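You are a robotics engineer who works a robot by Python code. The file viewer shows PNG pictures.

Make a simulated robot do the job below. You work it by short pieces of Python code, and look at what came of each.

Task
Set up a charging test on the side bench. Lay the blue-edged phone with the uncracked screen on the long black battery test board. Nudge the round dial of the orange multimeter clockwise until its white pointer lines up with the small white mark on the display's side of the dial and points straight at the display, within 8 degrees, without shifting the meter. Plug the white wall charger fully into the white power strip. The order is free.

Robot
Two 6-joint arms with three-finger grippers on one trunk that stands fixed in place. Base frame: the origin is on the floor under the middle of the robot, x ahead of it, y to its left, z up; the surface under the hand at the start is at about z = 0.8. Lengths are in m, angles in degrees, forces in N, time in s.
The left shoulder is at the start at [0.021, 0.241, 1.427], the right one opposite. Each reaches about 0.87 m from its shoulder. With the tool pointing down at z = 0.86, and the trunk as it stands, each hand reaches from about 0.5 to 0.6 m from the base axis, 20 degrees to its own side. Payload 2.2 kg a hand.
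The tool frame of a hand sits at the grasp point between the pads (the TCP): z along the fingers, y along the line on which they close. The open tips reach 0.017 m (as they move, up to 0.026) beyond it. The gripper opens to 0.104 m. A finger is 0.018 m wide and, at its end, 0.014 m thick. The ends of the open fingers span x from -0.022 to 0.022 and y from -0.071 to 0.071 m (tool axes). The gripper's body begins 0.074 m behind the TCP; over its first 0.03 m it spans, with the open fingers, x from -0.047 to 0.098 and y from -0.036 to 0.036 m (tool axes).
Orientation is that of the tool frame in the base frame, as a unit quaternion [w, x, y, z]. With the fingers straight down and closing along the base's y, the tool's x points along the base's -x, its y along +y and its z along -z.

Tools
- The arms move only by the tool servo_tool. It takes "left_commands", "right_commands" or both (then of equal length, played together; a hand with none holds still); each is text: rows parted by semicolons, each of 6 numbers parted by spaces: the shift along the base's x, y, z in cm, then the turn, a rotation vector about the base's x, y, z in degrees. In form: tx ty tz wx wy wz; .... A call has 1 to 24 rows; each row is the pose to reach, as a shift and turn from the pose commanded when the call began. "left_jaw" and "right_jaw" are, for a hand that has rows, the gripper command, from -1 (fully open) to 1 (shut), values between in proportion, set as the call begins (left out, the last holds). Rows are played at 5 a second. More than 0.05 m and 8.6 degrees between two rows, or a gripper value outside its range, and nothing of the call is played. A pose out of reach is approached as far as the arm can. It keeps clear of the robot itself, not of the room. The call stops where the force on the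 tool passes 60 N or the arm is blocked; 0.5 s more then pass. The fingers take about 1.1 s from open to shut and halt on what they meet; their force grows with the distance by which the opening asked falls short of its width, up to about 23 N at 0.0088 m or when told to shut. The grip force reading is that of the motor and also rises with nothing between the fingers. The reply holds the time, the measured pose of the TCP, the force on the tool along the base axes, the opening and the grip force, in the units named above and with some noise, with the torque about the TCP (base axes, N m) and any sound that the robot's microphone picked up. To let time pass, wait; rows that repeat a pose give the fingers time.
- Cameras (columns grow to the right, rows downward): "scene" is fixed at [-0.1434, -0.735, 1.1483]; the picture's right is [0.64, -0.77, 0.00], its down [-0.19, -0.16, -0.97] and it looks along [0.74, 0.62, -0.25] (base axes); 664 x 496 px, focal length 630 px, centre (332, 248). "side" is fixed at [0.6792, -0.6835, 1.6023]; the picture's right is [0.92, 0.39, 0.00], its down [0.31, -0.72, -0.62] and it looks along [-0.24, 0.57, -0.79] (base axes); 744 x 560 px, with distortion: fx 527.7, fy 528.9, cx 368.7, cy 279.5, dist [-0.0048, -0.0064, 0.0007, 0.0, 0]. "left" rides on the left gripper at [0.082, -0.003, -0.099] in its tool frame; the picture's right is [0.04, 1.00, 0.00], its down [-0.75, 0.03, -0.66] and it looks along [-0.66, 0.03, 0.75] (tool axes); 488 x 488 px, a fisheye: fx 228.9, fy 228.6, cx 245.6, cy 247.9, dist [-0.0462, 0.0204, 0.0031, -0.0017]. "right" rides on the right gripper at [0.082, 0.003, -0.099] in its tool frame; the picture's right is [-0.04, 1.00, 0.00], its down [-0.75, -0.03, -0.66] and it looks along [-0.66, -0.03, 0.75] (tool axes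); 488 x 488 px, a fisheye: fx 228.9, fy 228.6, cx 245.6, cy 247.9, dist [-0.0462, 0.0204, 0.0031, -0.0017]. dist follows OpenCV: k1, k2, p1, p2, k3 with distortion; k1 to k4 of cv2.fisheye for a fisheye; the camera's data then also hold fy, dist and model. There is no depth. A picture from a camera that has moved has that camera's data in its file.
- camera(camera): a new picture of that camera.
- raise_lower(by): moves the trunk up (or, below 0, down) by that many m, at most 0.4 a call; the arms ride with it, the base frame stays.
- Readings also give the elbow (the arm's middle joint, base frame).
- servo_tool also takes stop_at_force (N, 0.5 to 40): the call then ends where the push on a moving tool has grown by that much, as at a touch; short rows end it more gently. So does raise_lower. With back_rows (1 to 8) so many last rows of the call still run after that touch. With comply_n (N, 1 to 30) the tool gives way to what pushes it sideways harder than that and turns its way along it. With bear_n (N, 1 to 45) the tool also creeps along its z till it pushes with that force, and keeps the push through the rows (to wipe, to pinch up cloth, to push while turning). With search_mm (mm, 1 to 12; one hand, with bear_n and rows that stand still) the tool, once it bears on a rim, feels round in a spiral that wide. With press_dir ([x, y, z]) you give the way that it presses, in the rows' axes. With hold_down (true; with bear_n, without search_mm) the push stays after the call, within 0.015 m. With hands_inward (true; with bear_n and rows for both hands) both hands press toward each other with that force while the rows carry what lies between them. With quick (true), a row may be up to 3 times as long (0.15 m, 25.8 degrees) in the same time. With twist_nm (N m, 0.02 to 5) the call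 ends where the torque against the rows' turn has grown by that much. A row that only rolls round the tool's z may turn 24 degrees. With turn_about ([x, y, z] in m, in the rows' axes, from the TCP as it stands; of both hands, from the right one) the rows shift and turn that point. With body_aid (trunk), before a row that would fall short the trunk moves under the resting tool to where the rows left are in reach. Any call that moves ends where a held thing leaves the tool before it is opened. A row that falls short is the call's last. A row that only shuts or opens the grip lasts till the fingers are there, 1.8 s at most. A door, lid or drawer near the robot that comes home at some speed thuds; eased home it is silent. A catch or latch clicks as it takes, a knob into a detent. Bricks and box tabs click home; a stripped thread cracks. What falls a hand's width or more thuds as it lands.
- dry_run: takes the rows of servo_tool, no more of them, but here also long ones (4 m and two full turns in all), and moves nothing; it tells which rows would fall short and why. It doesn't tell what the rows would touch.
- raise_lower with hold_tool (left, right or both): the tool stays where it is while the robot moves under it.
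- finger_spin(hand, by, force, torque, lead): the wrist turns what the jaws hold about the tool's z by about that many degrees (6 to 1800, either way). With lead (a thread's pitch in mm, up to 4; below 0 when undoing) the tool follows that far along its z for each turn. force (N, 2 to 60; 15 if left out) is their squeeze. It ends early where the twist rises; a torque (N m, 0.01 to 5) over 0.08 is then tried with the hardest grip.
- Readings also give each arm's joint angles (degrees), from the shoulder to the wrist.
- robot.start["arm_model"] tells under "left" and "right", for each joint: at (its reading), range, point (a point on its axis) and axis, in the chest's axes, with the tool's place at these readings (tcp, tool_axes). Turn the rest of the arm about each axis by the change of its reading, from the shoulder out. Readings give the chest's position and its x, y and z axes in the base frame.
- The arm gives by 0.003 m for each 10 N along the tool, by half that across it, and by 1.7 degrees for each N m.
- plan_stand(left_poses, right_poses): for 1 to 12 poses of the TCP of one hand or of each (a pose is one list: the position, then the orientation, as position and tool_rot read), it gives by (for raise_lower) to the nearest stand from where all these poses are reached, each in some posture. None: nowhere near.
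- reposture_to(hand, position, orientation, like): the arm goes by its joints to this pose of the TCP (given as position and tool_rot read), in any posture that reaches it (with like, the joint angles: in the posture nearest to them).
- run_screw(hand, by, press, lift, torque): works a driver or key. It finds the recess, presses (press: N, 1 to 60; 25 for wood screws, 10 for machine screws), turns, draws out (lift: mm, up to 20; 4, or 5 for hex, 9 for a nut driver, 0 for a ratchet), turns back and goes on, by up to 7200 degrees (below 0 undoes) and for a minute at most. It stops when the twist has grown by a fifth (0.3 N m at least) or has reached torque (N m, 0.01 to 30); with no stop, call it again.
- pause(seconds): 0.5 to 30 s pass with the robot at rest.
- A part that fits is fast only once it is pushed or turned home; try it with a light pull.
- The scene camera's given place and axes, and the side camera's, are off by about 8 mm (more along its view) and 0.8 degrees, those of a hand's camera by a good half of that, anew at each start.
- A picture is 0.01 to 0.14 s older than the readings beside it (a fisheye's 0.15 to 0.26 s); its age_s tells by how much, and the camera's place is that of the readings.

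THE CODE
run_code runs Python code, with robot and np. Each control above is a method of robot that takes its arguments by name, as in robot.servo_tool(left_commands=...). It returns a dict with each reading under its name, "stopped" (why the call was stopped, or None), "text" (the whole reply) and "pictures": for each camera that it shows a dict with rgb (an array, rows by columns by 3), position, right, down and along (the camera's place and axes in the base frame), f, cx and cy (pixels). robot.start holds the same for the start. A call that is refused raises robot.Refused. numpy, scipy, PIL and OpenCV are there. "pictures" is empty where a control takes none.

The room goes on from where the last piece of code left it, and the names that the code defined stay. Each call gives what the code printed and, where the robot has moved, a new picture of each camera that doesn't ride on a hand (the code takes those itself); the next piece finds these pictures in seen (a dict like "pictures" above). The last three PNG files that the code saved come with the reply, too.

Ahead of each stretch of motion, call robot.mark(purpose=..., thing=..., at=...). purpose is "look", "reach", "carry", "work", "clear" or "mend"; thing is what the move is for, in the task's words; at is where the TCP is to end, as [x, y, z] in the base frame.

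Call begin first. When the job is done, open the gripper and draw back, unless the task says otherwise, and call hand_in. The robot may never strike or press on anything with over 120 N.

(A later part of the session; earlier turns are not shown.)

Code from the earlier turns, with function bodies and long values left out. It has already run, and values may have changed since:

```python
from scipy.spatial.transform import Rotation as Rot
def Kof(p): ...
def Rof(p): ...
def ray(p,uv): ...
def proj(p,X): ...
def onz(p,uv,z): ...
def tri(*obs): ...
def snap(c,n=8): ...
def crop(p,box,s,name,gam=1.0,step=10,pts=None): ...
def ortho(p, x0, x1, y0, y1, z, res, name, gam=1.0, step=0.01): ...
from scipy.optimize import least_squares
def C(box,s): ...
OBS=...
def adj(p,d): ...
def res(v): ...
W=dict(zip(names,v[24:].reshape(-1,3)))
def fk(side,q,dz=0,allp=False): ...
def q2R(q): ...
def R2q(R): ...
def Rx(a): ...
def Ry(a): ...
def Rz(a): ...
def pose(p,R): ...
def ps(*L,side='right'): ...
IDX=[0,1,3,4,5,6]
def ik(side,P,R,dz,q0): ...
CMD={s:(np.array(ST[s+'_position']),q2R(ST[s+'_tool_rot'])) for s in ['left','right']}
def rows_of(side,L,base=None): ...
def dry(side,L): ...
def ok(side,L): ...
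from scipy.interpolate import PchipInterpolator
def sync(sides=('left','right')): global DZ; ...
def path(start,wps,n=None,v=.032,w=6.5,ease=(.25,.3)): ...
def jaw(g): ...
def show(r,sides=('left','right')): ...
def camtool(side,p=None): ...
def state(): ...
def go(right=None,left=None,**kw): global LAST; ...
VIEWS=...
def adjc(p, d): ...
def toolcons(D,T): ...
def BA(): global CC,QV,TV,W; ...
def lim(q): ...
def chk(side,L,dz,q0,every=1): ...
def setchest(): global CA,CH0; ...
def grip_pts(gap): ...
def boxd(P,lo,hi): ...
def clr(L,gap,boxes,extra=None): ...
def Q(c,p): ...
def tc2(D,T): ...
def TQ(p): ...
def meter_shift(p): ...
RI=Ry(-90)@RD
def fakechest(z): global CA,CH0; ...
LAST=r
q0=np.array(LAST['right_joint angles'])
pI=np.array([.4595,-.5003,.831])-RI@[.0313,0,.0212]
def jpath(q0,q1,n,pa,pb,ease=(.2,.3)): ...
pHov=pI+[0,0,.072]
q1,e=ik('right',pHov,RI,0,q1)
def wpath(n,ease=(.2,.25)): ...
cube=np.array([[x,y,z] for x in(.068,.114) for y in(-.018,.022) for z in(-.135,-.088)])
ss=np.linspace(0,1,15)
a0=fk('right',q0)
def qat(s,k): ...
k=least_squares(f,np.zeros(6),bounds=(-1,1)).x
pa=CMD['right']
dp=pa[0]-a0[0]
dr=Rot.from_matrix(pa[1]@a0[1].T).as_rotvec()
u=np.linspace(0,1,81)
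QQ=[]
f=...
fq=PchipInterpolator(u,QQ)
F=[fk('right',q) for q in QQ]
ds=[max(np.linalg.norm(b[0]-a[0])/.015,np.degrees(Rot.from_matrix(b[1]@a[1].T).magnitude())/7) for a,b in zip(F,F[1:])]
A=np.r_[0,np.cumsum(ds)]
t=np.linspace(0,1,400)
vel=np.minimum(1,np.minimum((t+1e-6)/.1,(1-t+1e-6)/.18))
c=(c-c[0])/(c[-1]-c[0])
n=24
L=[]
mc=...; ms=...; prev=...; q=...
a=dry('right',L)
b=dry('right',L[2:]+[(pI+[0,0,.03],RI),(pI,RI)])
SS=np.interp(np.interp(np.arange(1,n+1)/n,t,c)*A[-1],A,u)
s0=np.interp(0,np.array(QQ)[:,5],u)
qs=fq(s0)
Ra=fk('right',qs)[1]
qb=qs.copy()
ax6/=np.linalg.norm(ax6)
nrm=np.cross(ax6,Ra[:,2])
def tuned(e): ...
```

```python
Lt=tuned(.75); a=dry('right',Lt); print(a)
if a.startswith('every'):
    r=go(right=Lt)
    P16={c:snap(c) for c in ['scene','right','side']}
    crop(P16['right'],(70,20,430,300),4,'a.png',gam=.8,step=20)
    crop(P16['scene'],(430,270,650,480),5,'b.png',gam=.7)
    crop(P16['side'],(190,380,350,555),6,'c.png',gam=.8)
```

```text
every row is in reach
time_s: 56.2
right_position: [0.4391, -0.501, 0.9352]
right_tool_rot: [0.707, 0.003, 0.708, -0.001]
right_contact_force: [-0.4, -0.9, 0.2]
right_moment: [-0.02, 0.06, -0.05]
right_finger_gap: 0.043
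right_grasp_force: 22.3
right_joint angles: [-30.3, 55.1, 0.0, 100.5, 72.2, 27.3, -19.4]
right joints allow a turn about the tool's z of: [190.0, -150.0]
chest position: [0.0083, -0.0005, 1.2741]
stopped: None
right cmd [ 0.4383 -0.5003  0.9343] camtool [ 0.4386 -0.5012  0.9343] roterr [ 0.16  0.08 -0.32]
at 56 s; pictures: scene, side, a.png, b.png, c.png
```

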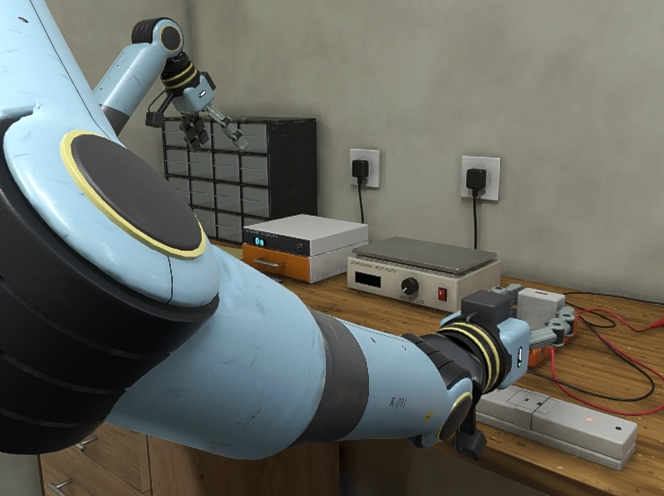

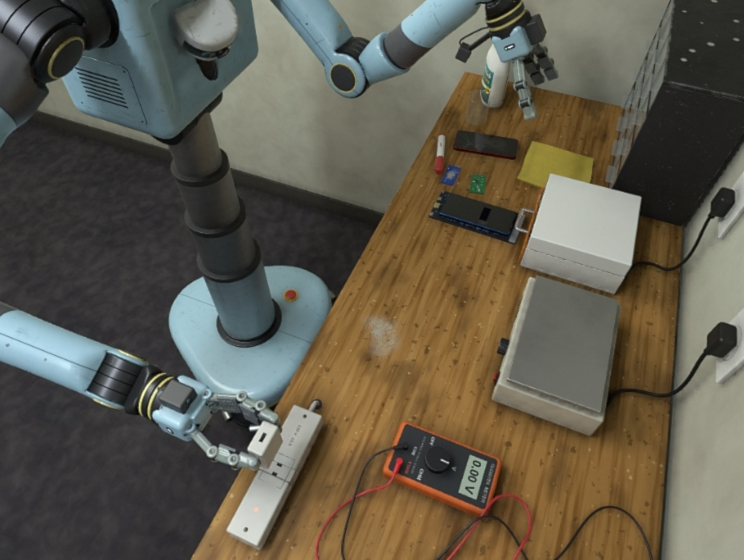

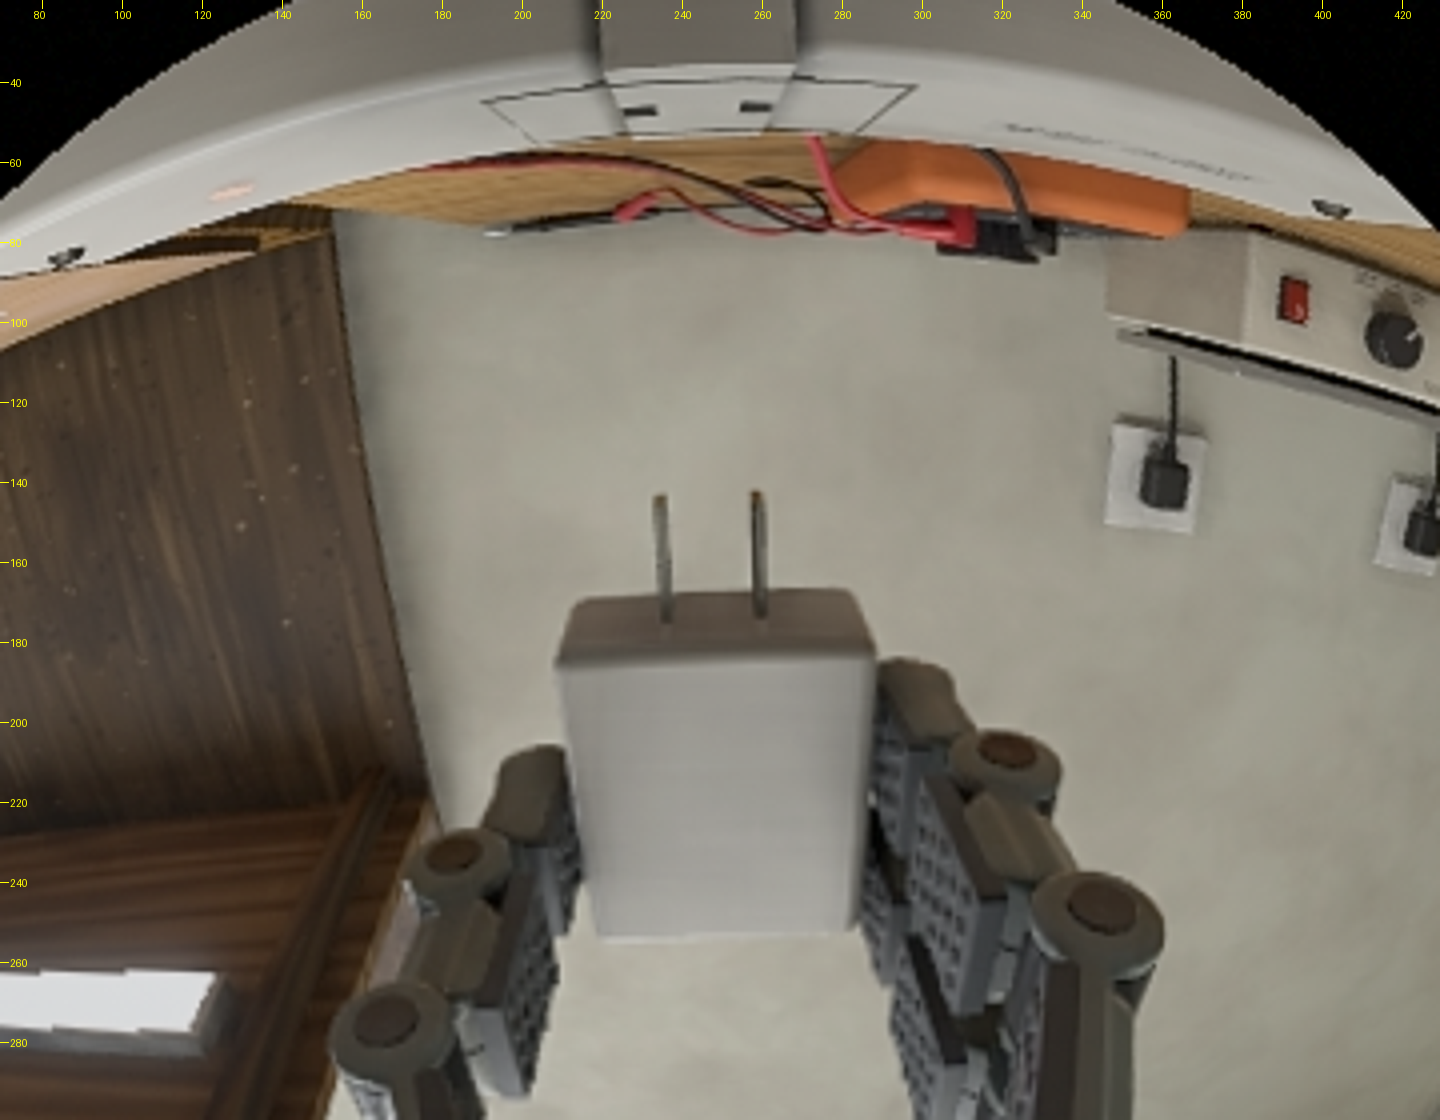

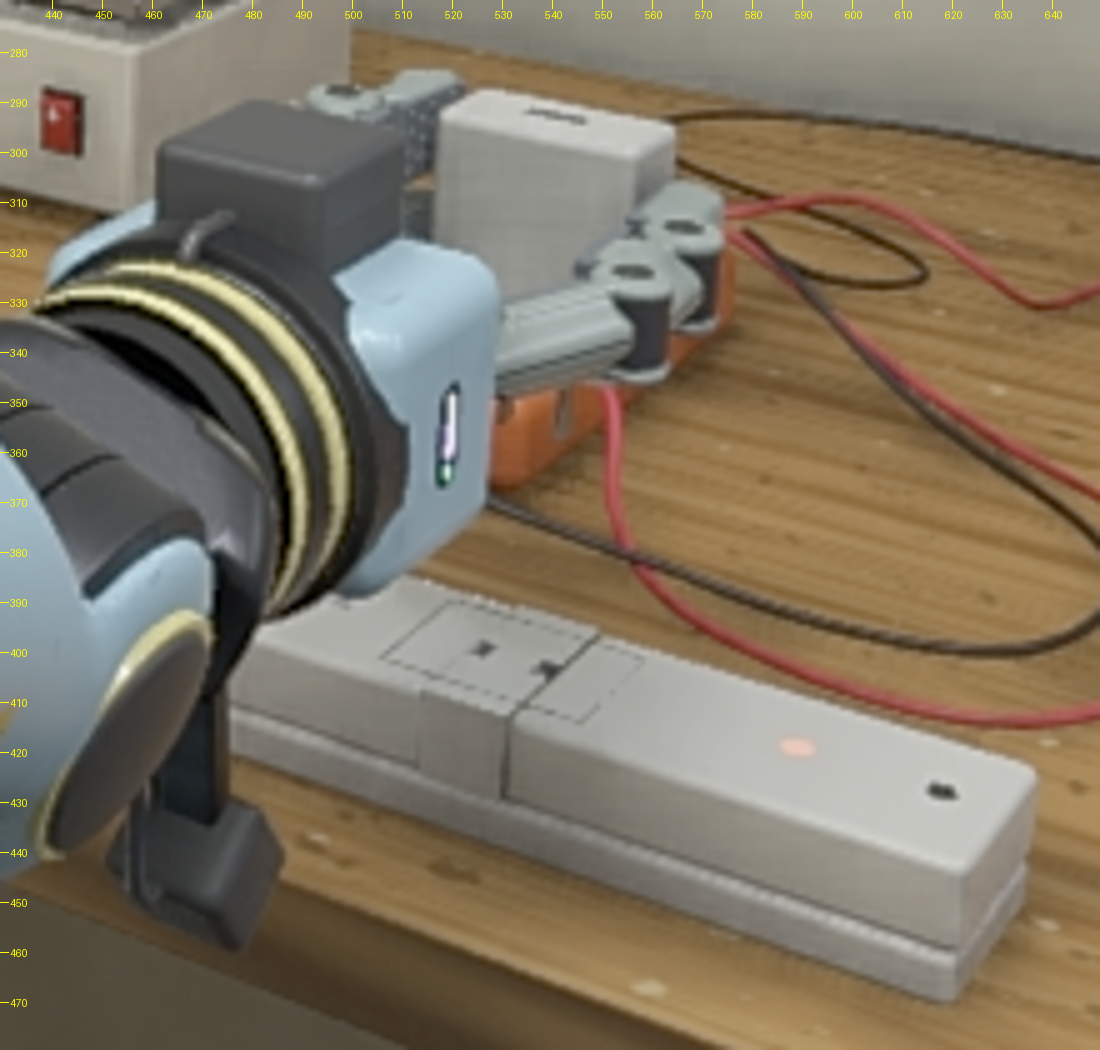

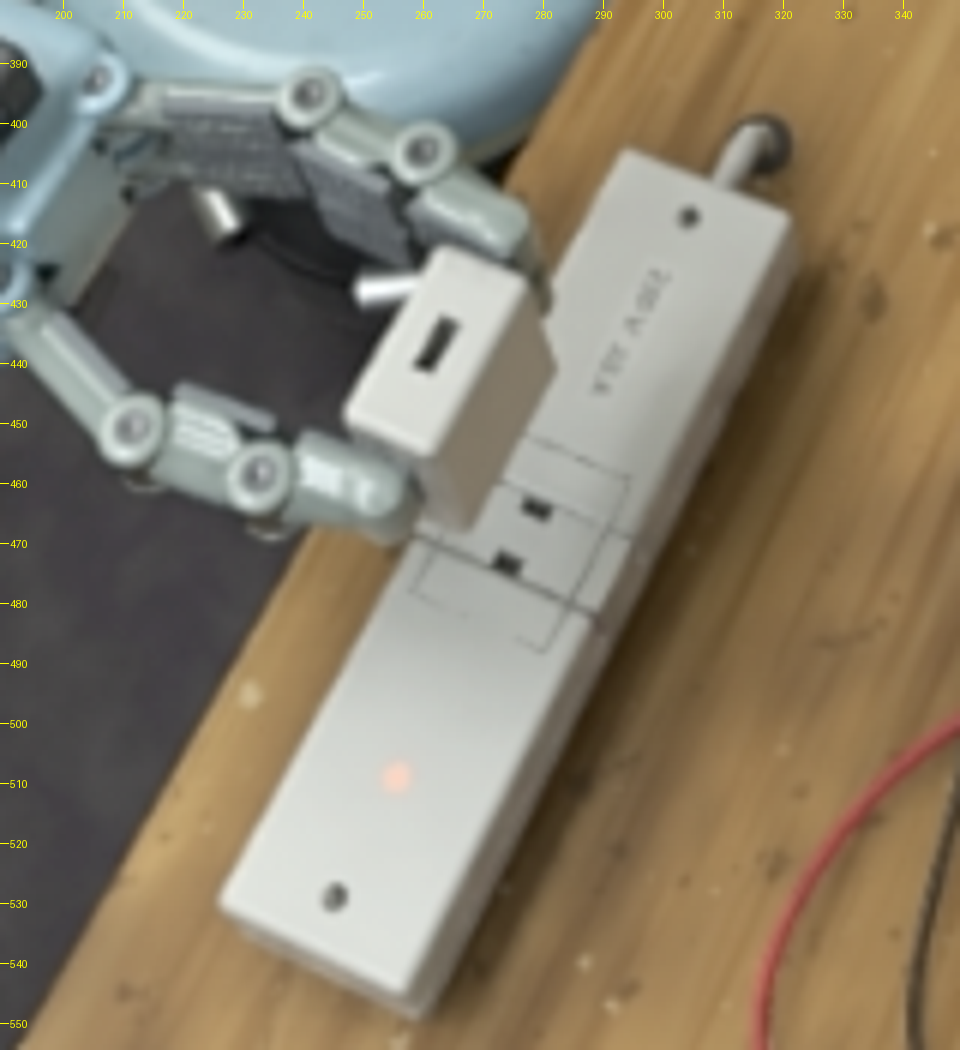

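```python
VIEWS['r4']=('right',P16['right']); re=C((70,20),4); se=C((430,270),5); de=C((190,380),6)
for n_,uv in {'slotR':re(640,111),'slotL':re(756,107),'screwR':re(66,258),'screwL':re(1332,209),'led':re(231,191)}.items(): OBS[n_]['r4']=uv
OBS.update({'usb':{'scene':se(556,116),'side':de(437,347)},
'hNR':{'scene':se(629,159),'side':de(342,414),'r4':re(598,939)},
'hNL':{'scene':se(441,110),'side':de(437,243),'r4':re(855,929)},
'hFR':{'scene':se(676,126),'side':de(428,457)},'hFL':{'scene':se(484,88),'side':de(528,279)},
'hpR':{'scene':se(562,433),'r4':re(660,498)},'hpL':{'scene':se(505,418),'r4':re(757,494)}})
BA()
T=TV['r4']; print(T)
for n_ in ['screwL','screwR','slotL','slotR','usb','hNR','hNL','hFR','hFL','hpR','hpL']: print(n_,W[n_],T[1].T@(W[n_]-T[0]))
tq=TQ(P16['right'])
print('prong tips/roots in tool',onz(tq,[re(660,502),re(757,498),re(667,623),re(761,619)],.018))
```

```text
scene [-0.0029 -0.0056 -0.013 ] [ 0.4219 -0.39    0.4906]
side [ 0.003  -0.0005 -0.0057] [-0.0233  0.1701  0.2772]
left [ 0.0028 -0.0026 -0.0057] [ 0.2281  0.1644 -0.0832]
right [-0.0031  0.001   0.0005] [-0.0601  0.1651  0.4063]
left [ 0.0001 -0.0001 -0.    ] [ 0.0237  0.0188 -0.0106]
right [ 0.0003 -0.0001 -0.    ] [ 0.2961 -0.0154  0.1052]
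r1 [-0.0004  0.0001  0.0002] [-0.1452 -0.035  -0.015 ]
r2 [-0.0001 -0.0003  0.0001] [0.0261 0.0003 0.0022]
r3 [-0.      0.0001 -0.0005] [-0.006   0.0066 -0.0092]
r4 [-0. -0.  0.] [-0.0211  0.1054 -0.0371]
big faceNR {'scene': [-1.0, -0.0], 'right': [-0.3, 0.2], 'side': [-0.0, 0.3]}
big phNR {'scene': [-0.3, 0.2], 'right': [1.1, 0.7], 'side': [0.3, 0.2], 'r1': [-0.3, -0.1]}
big grNR {'scene': [1.1, 0.2], 'left': [0.1, -0.2], 'side': [-0.0, -0.2]}
big hNL {'scene': [-0.3, 0.2], 'side': [1.5, -0.1], 'r4': [-0.3, 0.2]}
(array([ 0.4386, -0.501 ,  0.9343]), array([[-0.0014,  0.0022,  1.    ],
       [ 0.0023,  1.    , -0.0022],
       [-1.    ,  0.0023, -0.0014]]))
screwL [ 0.4594 -0.4118  0.8314] [0.1032 0.0891 0.0208]
screwR [ 0.459  -0.5889  0.8312] [ 0.103  -0.0881  0.0207]
slotL [ 0.4595 -0.4932  0.8309] [0.1034 0.0076 0.021 ]
slotR [ 0.4593 -0.5072  0.8308] [ 0.1035 -0.0064  0.0209]
usb [ 0.4588 -0.5014  0.954 ] [-0.0197 -0.0003  0.0202]
hNR [ 0.4471 -0.5217  0.952 ] [-0.0177 -0.0206  0.0085]
hNL [ 0.4489 -0.4804  0.9535] [-0.0191  0.0207  0.0102]
hFR [ 0.4688 -0.5226  0.9537] [-0.0194 -0.0215  0.0301]
hFL [ 0.4694 -0.481   0.9536] [-0.0193  0.0201  0.0307]
hpR [ 0.4595 -0.5075  0.8848] [ 0.0495 -0.0066  0.0209]
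hpL [ 0.4597 -0.4947  0.8849] [0.0495 0.0062 0.0212]
prong tips/roots in tool [[ 0.0497 -0.0065  0.018 ]
 [ 0.0497  0.006   0.018 ]
 [ 0.032  -0.0067  0.018 ]
 [ 0.032   0.0063  0.018 ]]
at 56 s; pictures: none, as the robot has not moved
```

```python
CMD['right']=(np.array([.4386,-.501,.9344]),Rot.from_rotvec(np.radians([.14,.08,-.2])).as_matrix()@RI)
pI=np.array([.4384,-.5000,.8629])
r=go(right=path(CMD['right'],[(pI+[0,0,.021],RI)],n=6,ease=(.25,.55)))
P17={c:snap(c) for c in ['scene','right','side']}
def front(p,z,name,x0=.02,x1=.11,gam=.8):
    return ortho(TQ(p),x0,x1,-.05,.05,z,.0001,name,gam=gam,step=.005)
front(P17['right'],-.002,'a.png'); front(P16['right'],-.002,'b.png',.06,.13)
crop(P17['side'],(210,400,340,520),8,'c.png',gam=.8)
```

```text
time_s: 57.7
right_position: [0.4382, -0.4998, 0.8843]
right_tool_rot: [0.709, 0.0, 0.705, -0.003]
right_contact_force: [-0.7, 0.1, -0.3]
right_moment: [0.03, 0.01, 0.02]
right_finger_gap: 0.043
right_grasp_force: 22.9
right_joint angles: [-24.1, 44.4, 0.0, 90.9, 46.0, 25.5, -2.0]
right joints allow a turn about the tool's z of: [170.0, -170.0]
chest position: [0.0082, -0.0004, 1.2741]
stopped: None
right cmd [ 0.4384 -0.5     0.8839] camtool [ 0.4372 -0.5     0.8848] roterr [-0.24 -0.32 -0.24]
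at 58 s; pictures: scene, side, a.png, b.png, c.png
```

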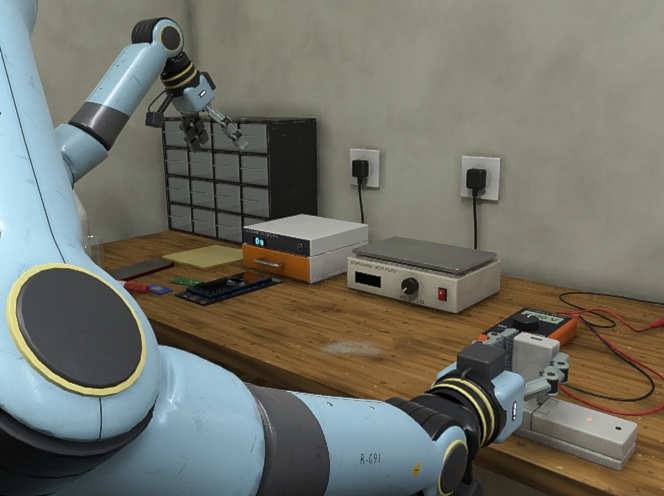

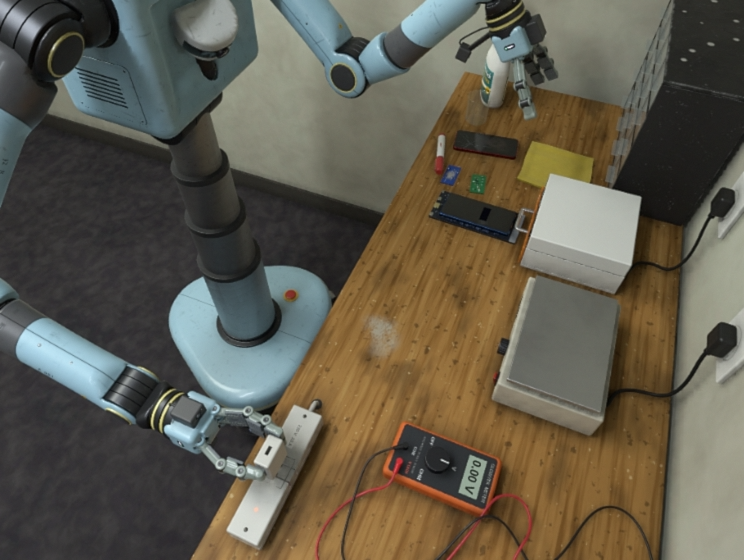

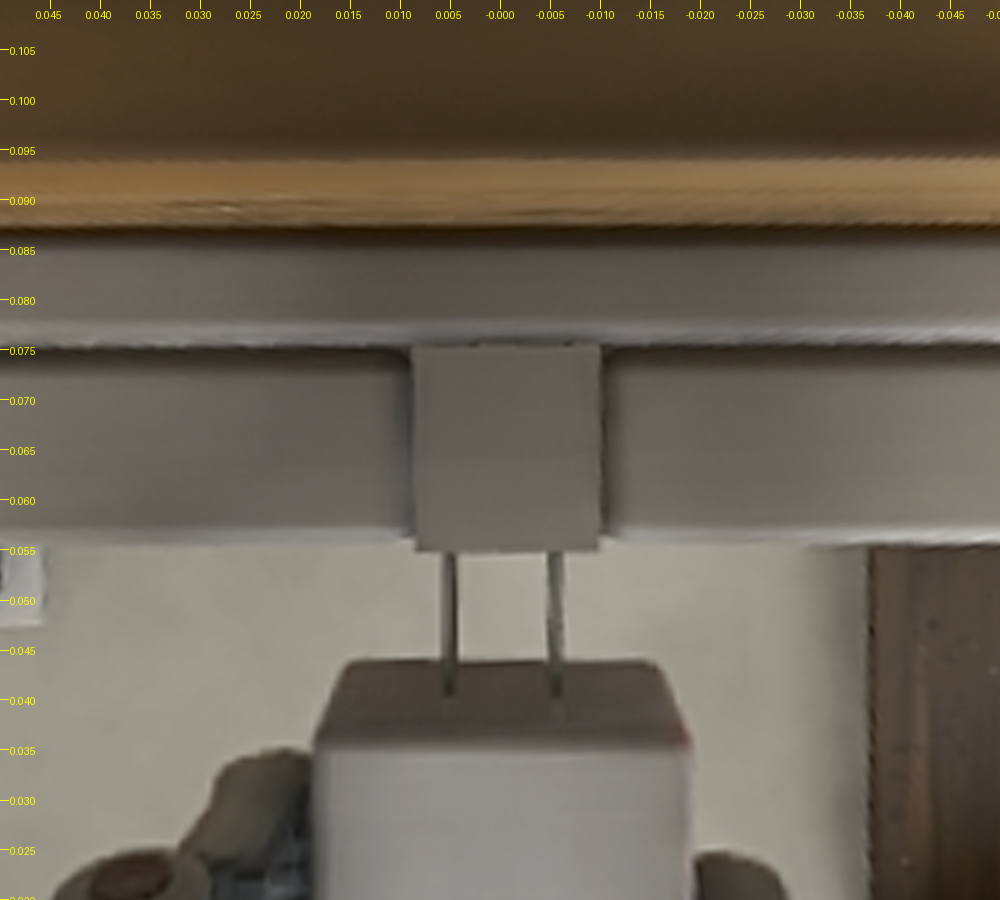

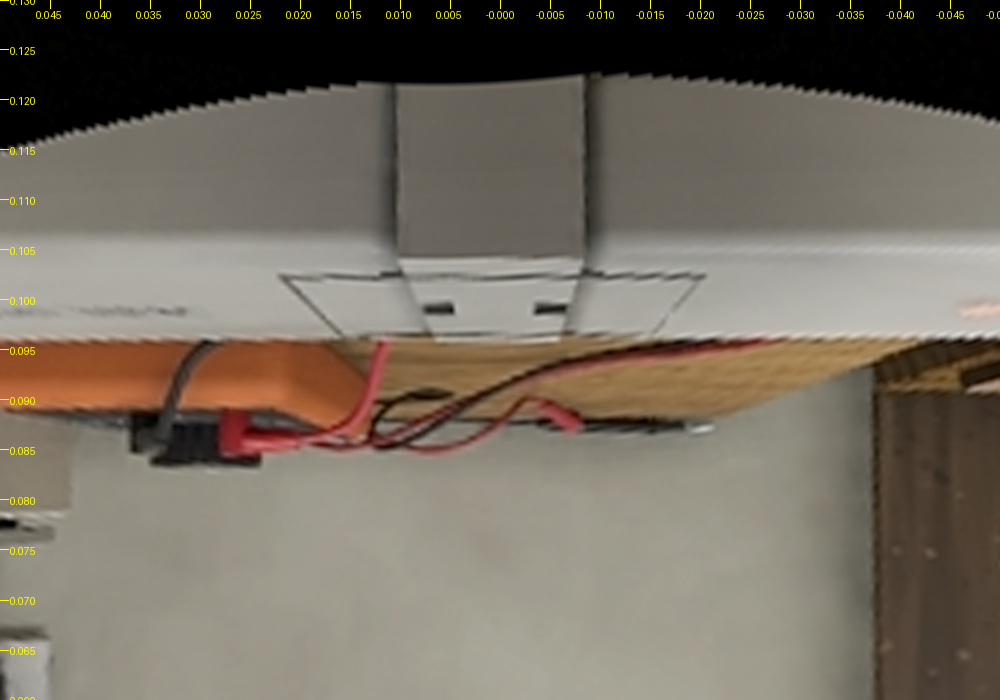

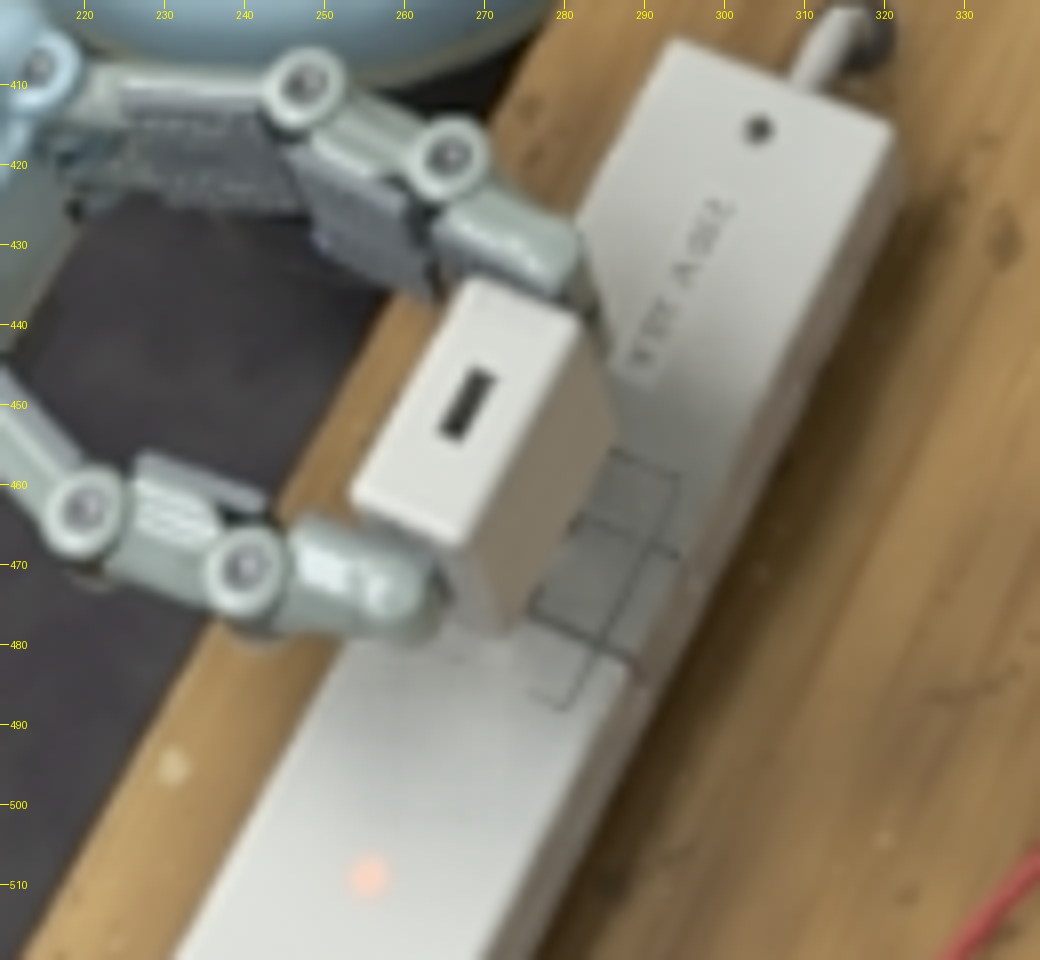

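```python
pI=np.array([.4388,-.5005,.8615])
robot.mark(purpose='work',thing='white wall charger into the white power strip',at=pI.tolist())
L=[(pI+[0,0,h],RI) for h in [.0205,.019,.0175,.016,.0145,.013,.011,.009,.007,.005,.003,.0015,0,-.001]]
r=go(right=L,stop_at_force=10)
P18={c:snap(c) for c in ['scene','right','side']}
front(P18['right'],-.002,'a.png',-.01,.09)
crop(P18['side'],(210,400,340,520),8,'c.png',gam=.8)
```

```text
time_s: 60.9
right_position: [0.4387, -0.4997, 0.8695]
right_tool_rot: [0.711, -0.001, 0.703, -0.001]
right_contact_force: [0.4, -1.4, 2.8]
right_moment: [-0.1, -0.05, -0.04]
right_finger_gap: 0.043
right_grasp_force: 23.1
right_joint angles: [-21.8, 41.4, 0.0, 87.0, 37.6, 26.5, 4.1]
right joints allow a turn about the tool's z of: [170.0, -170.0]
chest position: [0.0079, -0.0003, 1.274]
stopped in row 13 (right hand): the force on the tool changed by as much as was asked; the commanded pose now lies on the row's line, as far along as the tool got
stopped: stopped in row 13 (right hand): the force on the tool changed by as much as was asked; the commanded pose now lies on the row's line, as far along as the tool got
right cmd [ 0.4388 -0.5005  0.8605] camtool [ 0.4395 -0.5004  0.8681] roterr [-0.16 -0.65  0.  ]
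at 61 s; pictures: scene, side, a.png, c.png
```

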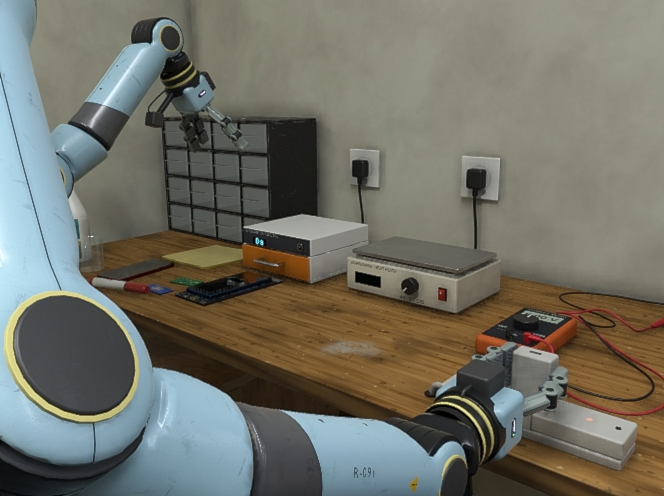

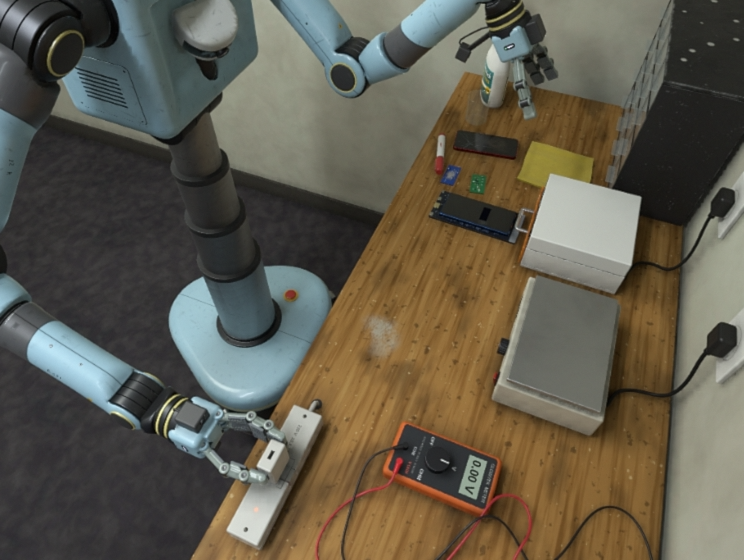

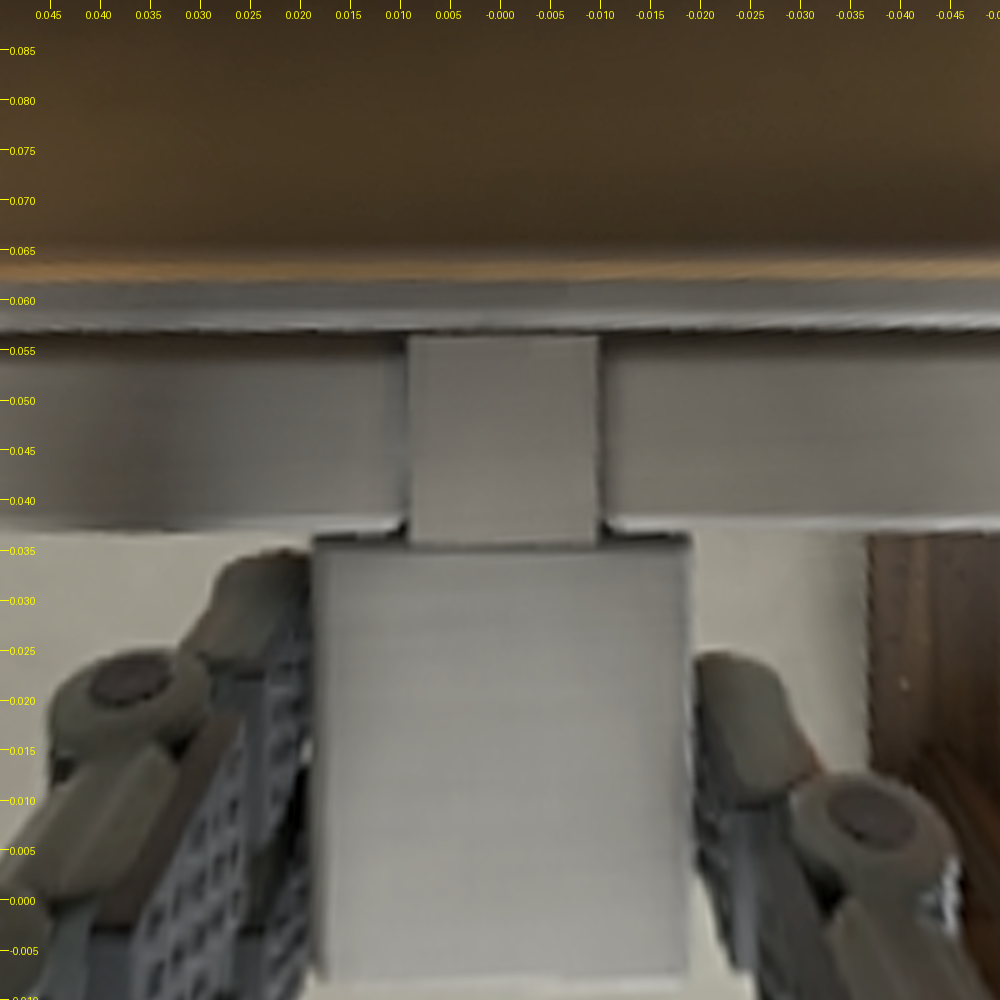

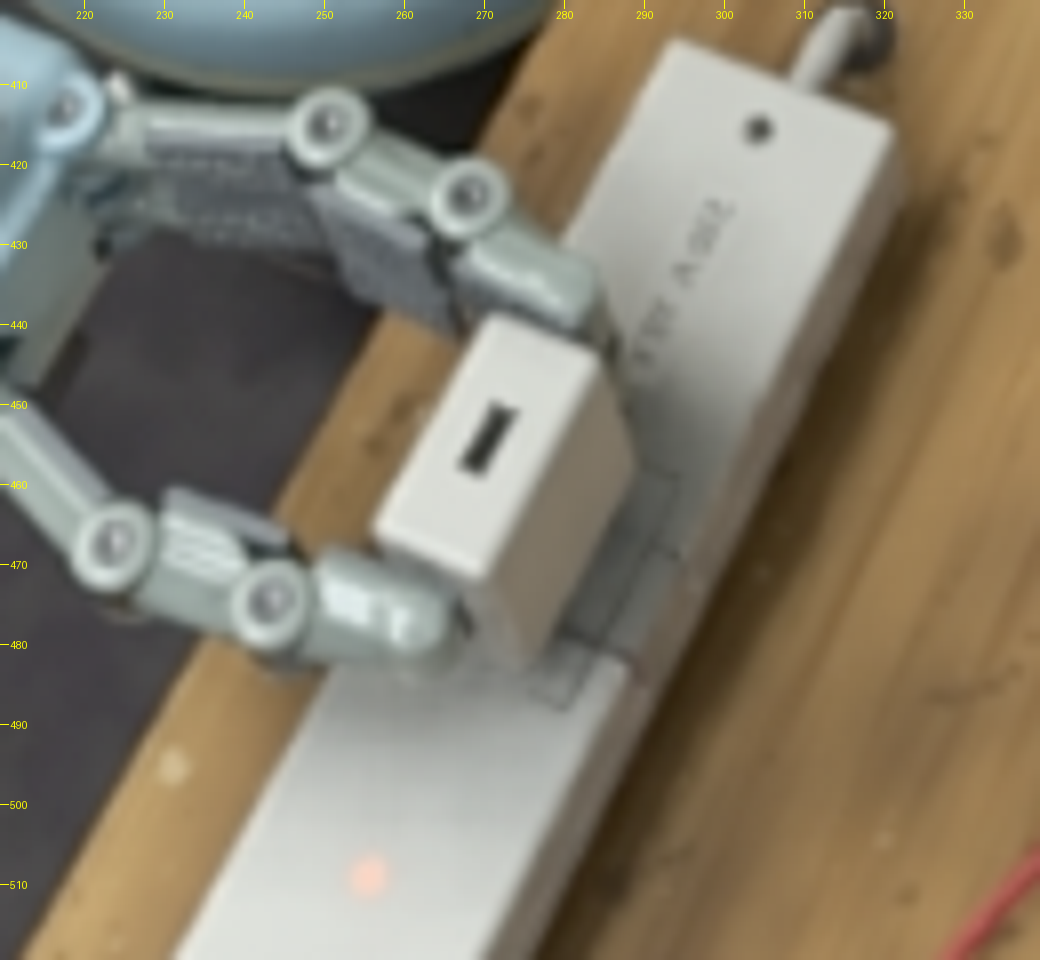

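```python
P19={c:snap(c) for c in ['scene','right','side']}
print(camtool('right')[0],P19['right']['age_s'],CMD['right'][0],fk('right',LAST['right_joint angles'])[0])
front(P19['right'],-.002,'a.png',-.01,.09)
E=[[.4592,-.5005,z] for z in [.8825,.8855,.8885,.8915]]
crop(P19['scene'],(490,330,600,440),10,'b.png',gam=.8,pts=proj(QV['scene'],E))
```

```text
[ 0.4395 -0.5004  0.8681] 0.232 [ 0.4391 -0.5     0.8688] [ 0.4402 -0.4997  0.8696]
at 61 s; pictures: a.png, b.png
```

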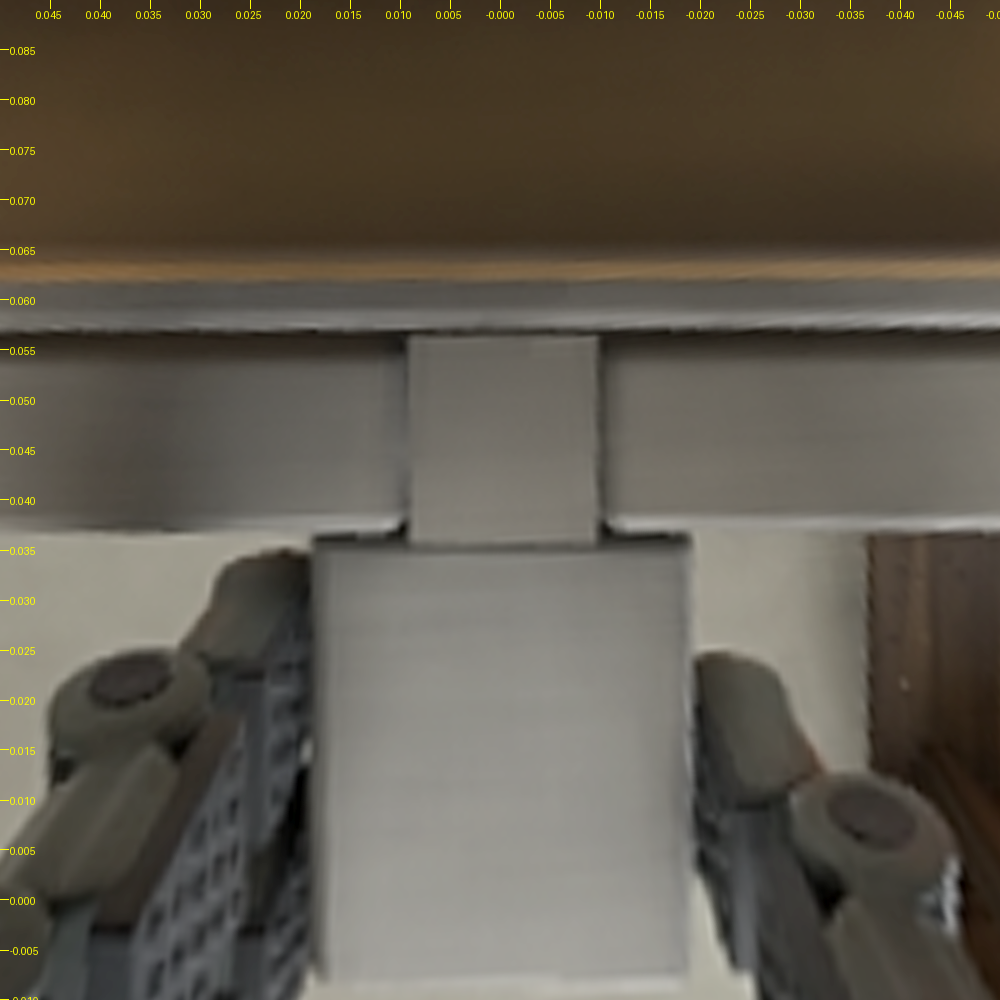

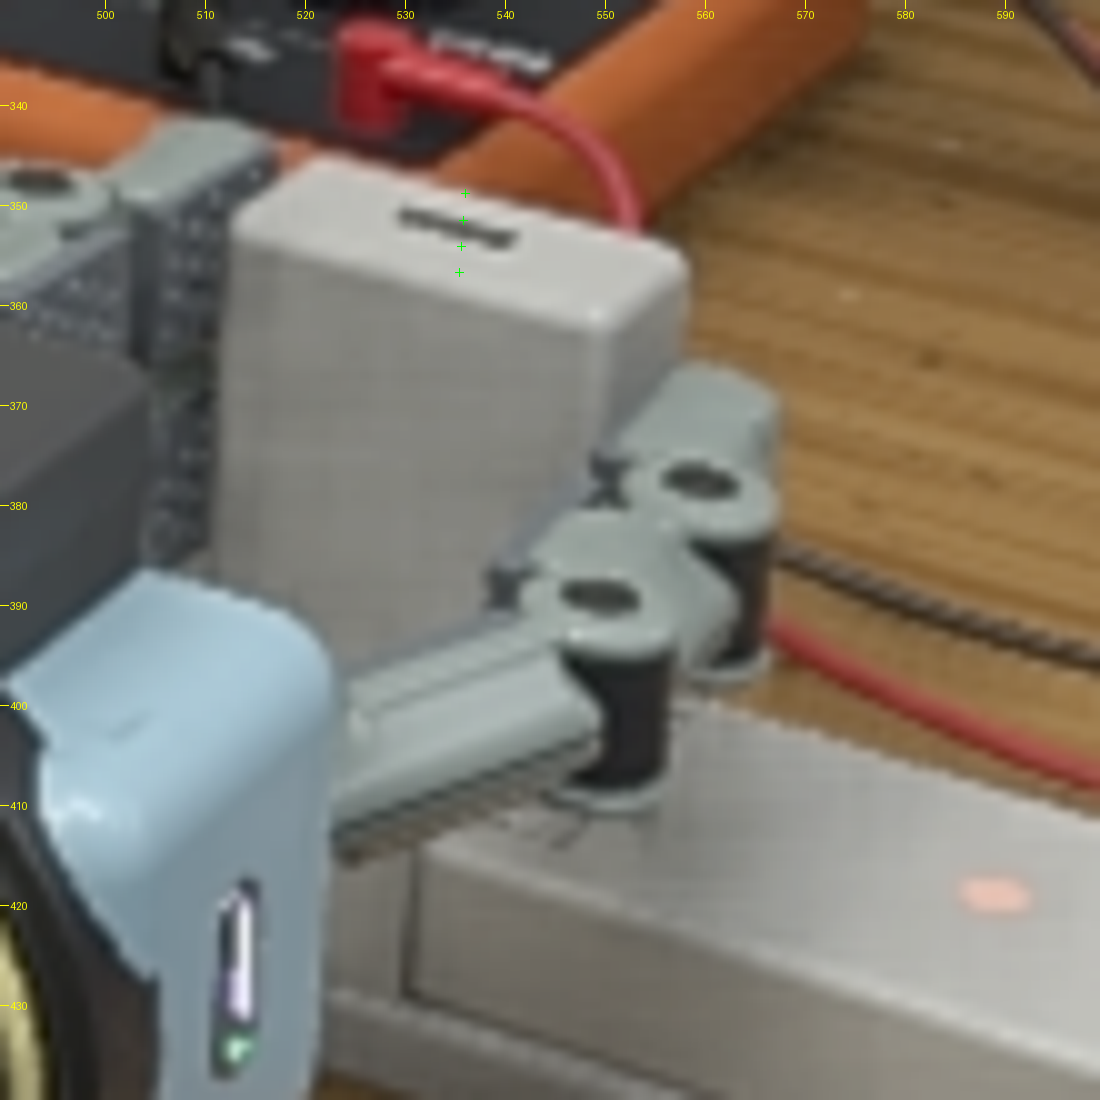

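```python
r=go(right=[CMD['right']]*7,bear_n=25,press_dir=[0,0,-1]); sync(['right'])
P20={c:snap(c) for c in ['scene','right','side']}
front(P20['right'],-.002,'a.png',-.02,.08)
crop(P20['scene'],(490,330,600,440),10,'b.png',gam=.8,pts=proj(QV['scene'],E))
crop(P20['side'],(210,400,340,520),8,'c.png',gam=.8)
```

```text
time_s: 62.4
right_position: [0.4404, -0.4994, 0.8634]
right_tool_rot: [0.716, -0.001, 0.698, -0.004]
right_contact_force: [-0.2, -7.4, 23.1]
right_mean force: [0.07, -5.65, 15.75]
right_moment: [-0.09, -0.41, -0.1]
right_finger_gap: 0.0429
right_grasp_force: 22.6
right_joint angles: [-20.5, 39.9, 0.0, 84.8, 33.7, 27.8, 6.5]
right joints allow a turn about the tool's z of: [160.0, -180.0]
chest position: [0.0055, 0.0002, 1.2734]
heard: snap
stopped: None
right cmd [ 0.4391 -0.5     0.8688] camtool [ 0.4408 -0.5002  0.863 ] roterr [-0.24 -0.81 -0.24]
at 62 s; pictures: scene, side, a.png, b.png, c.png
```

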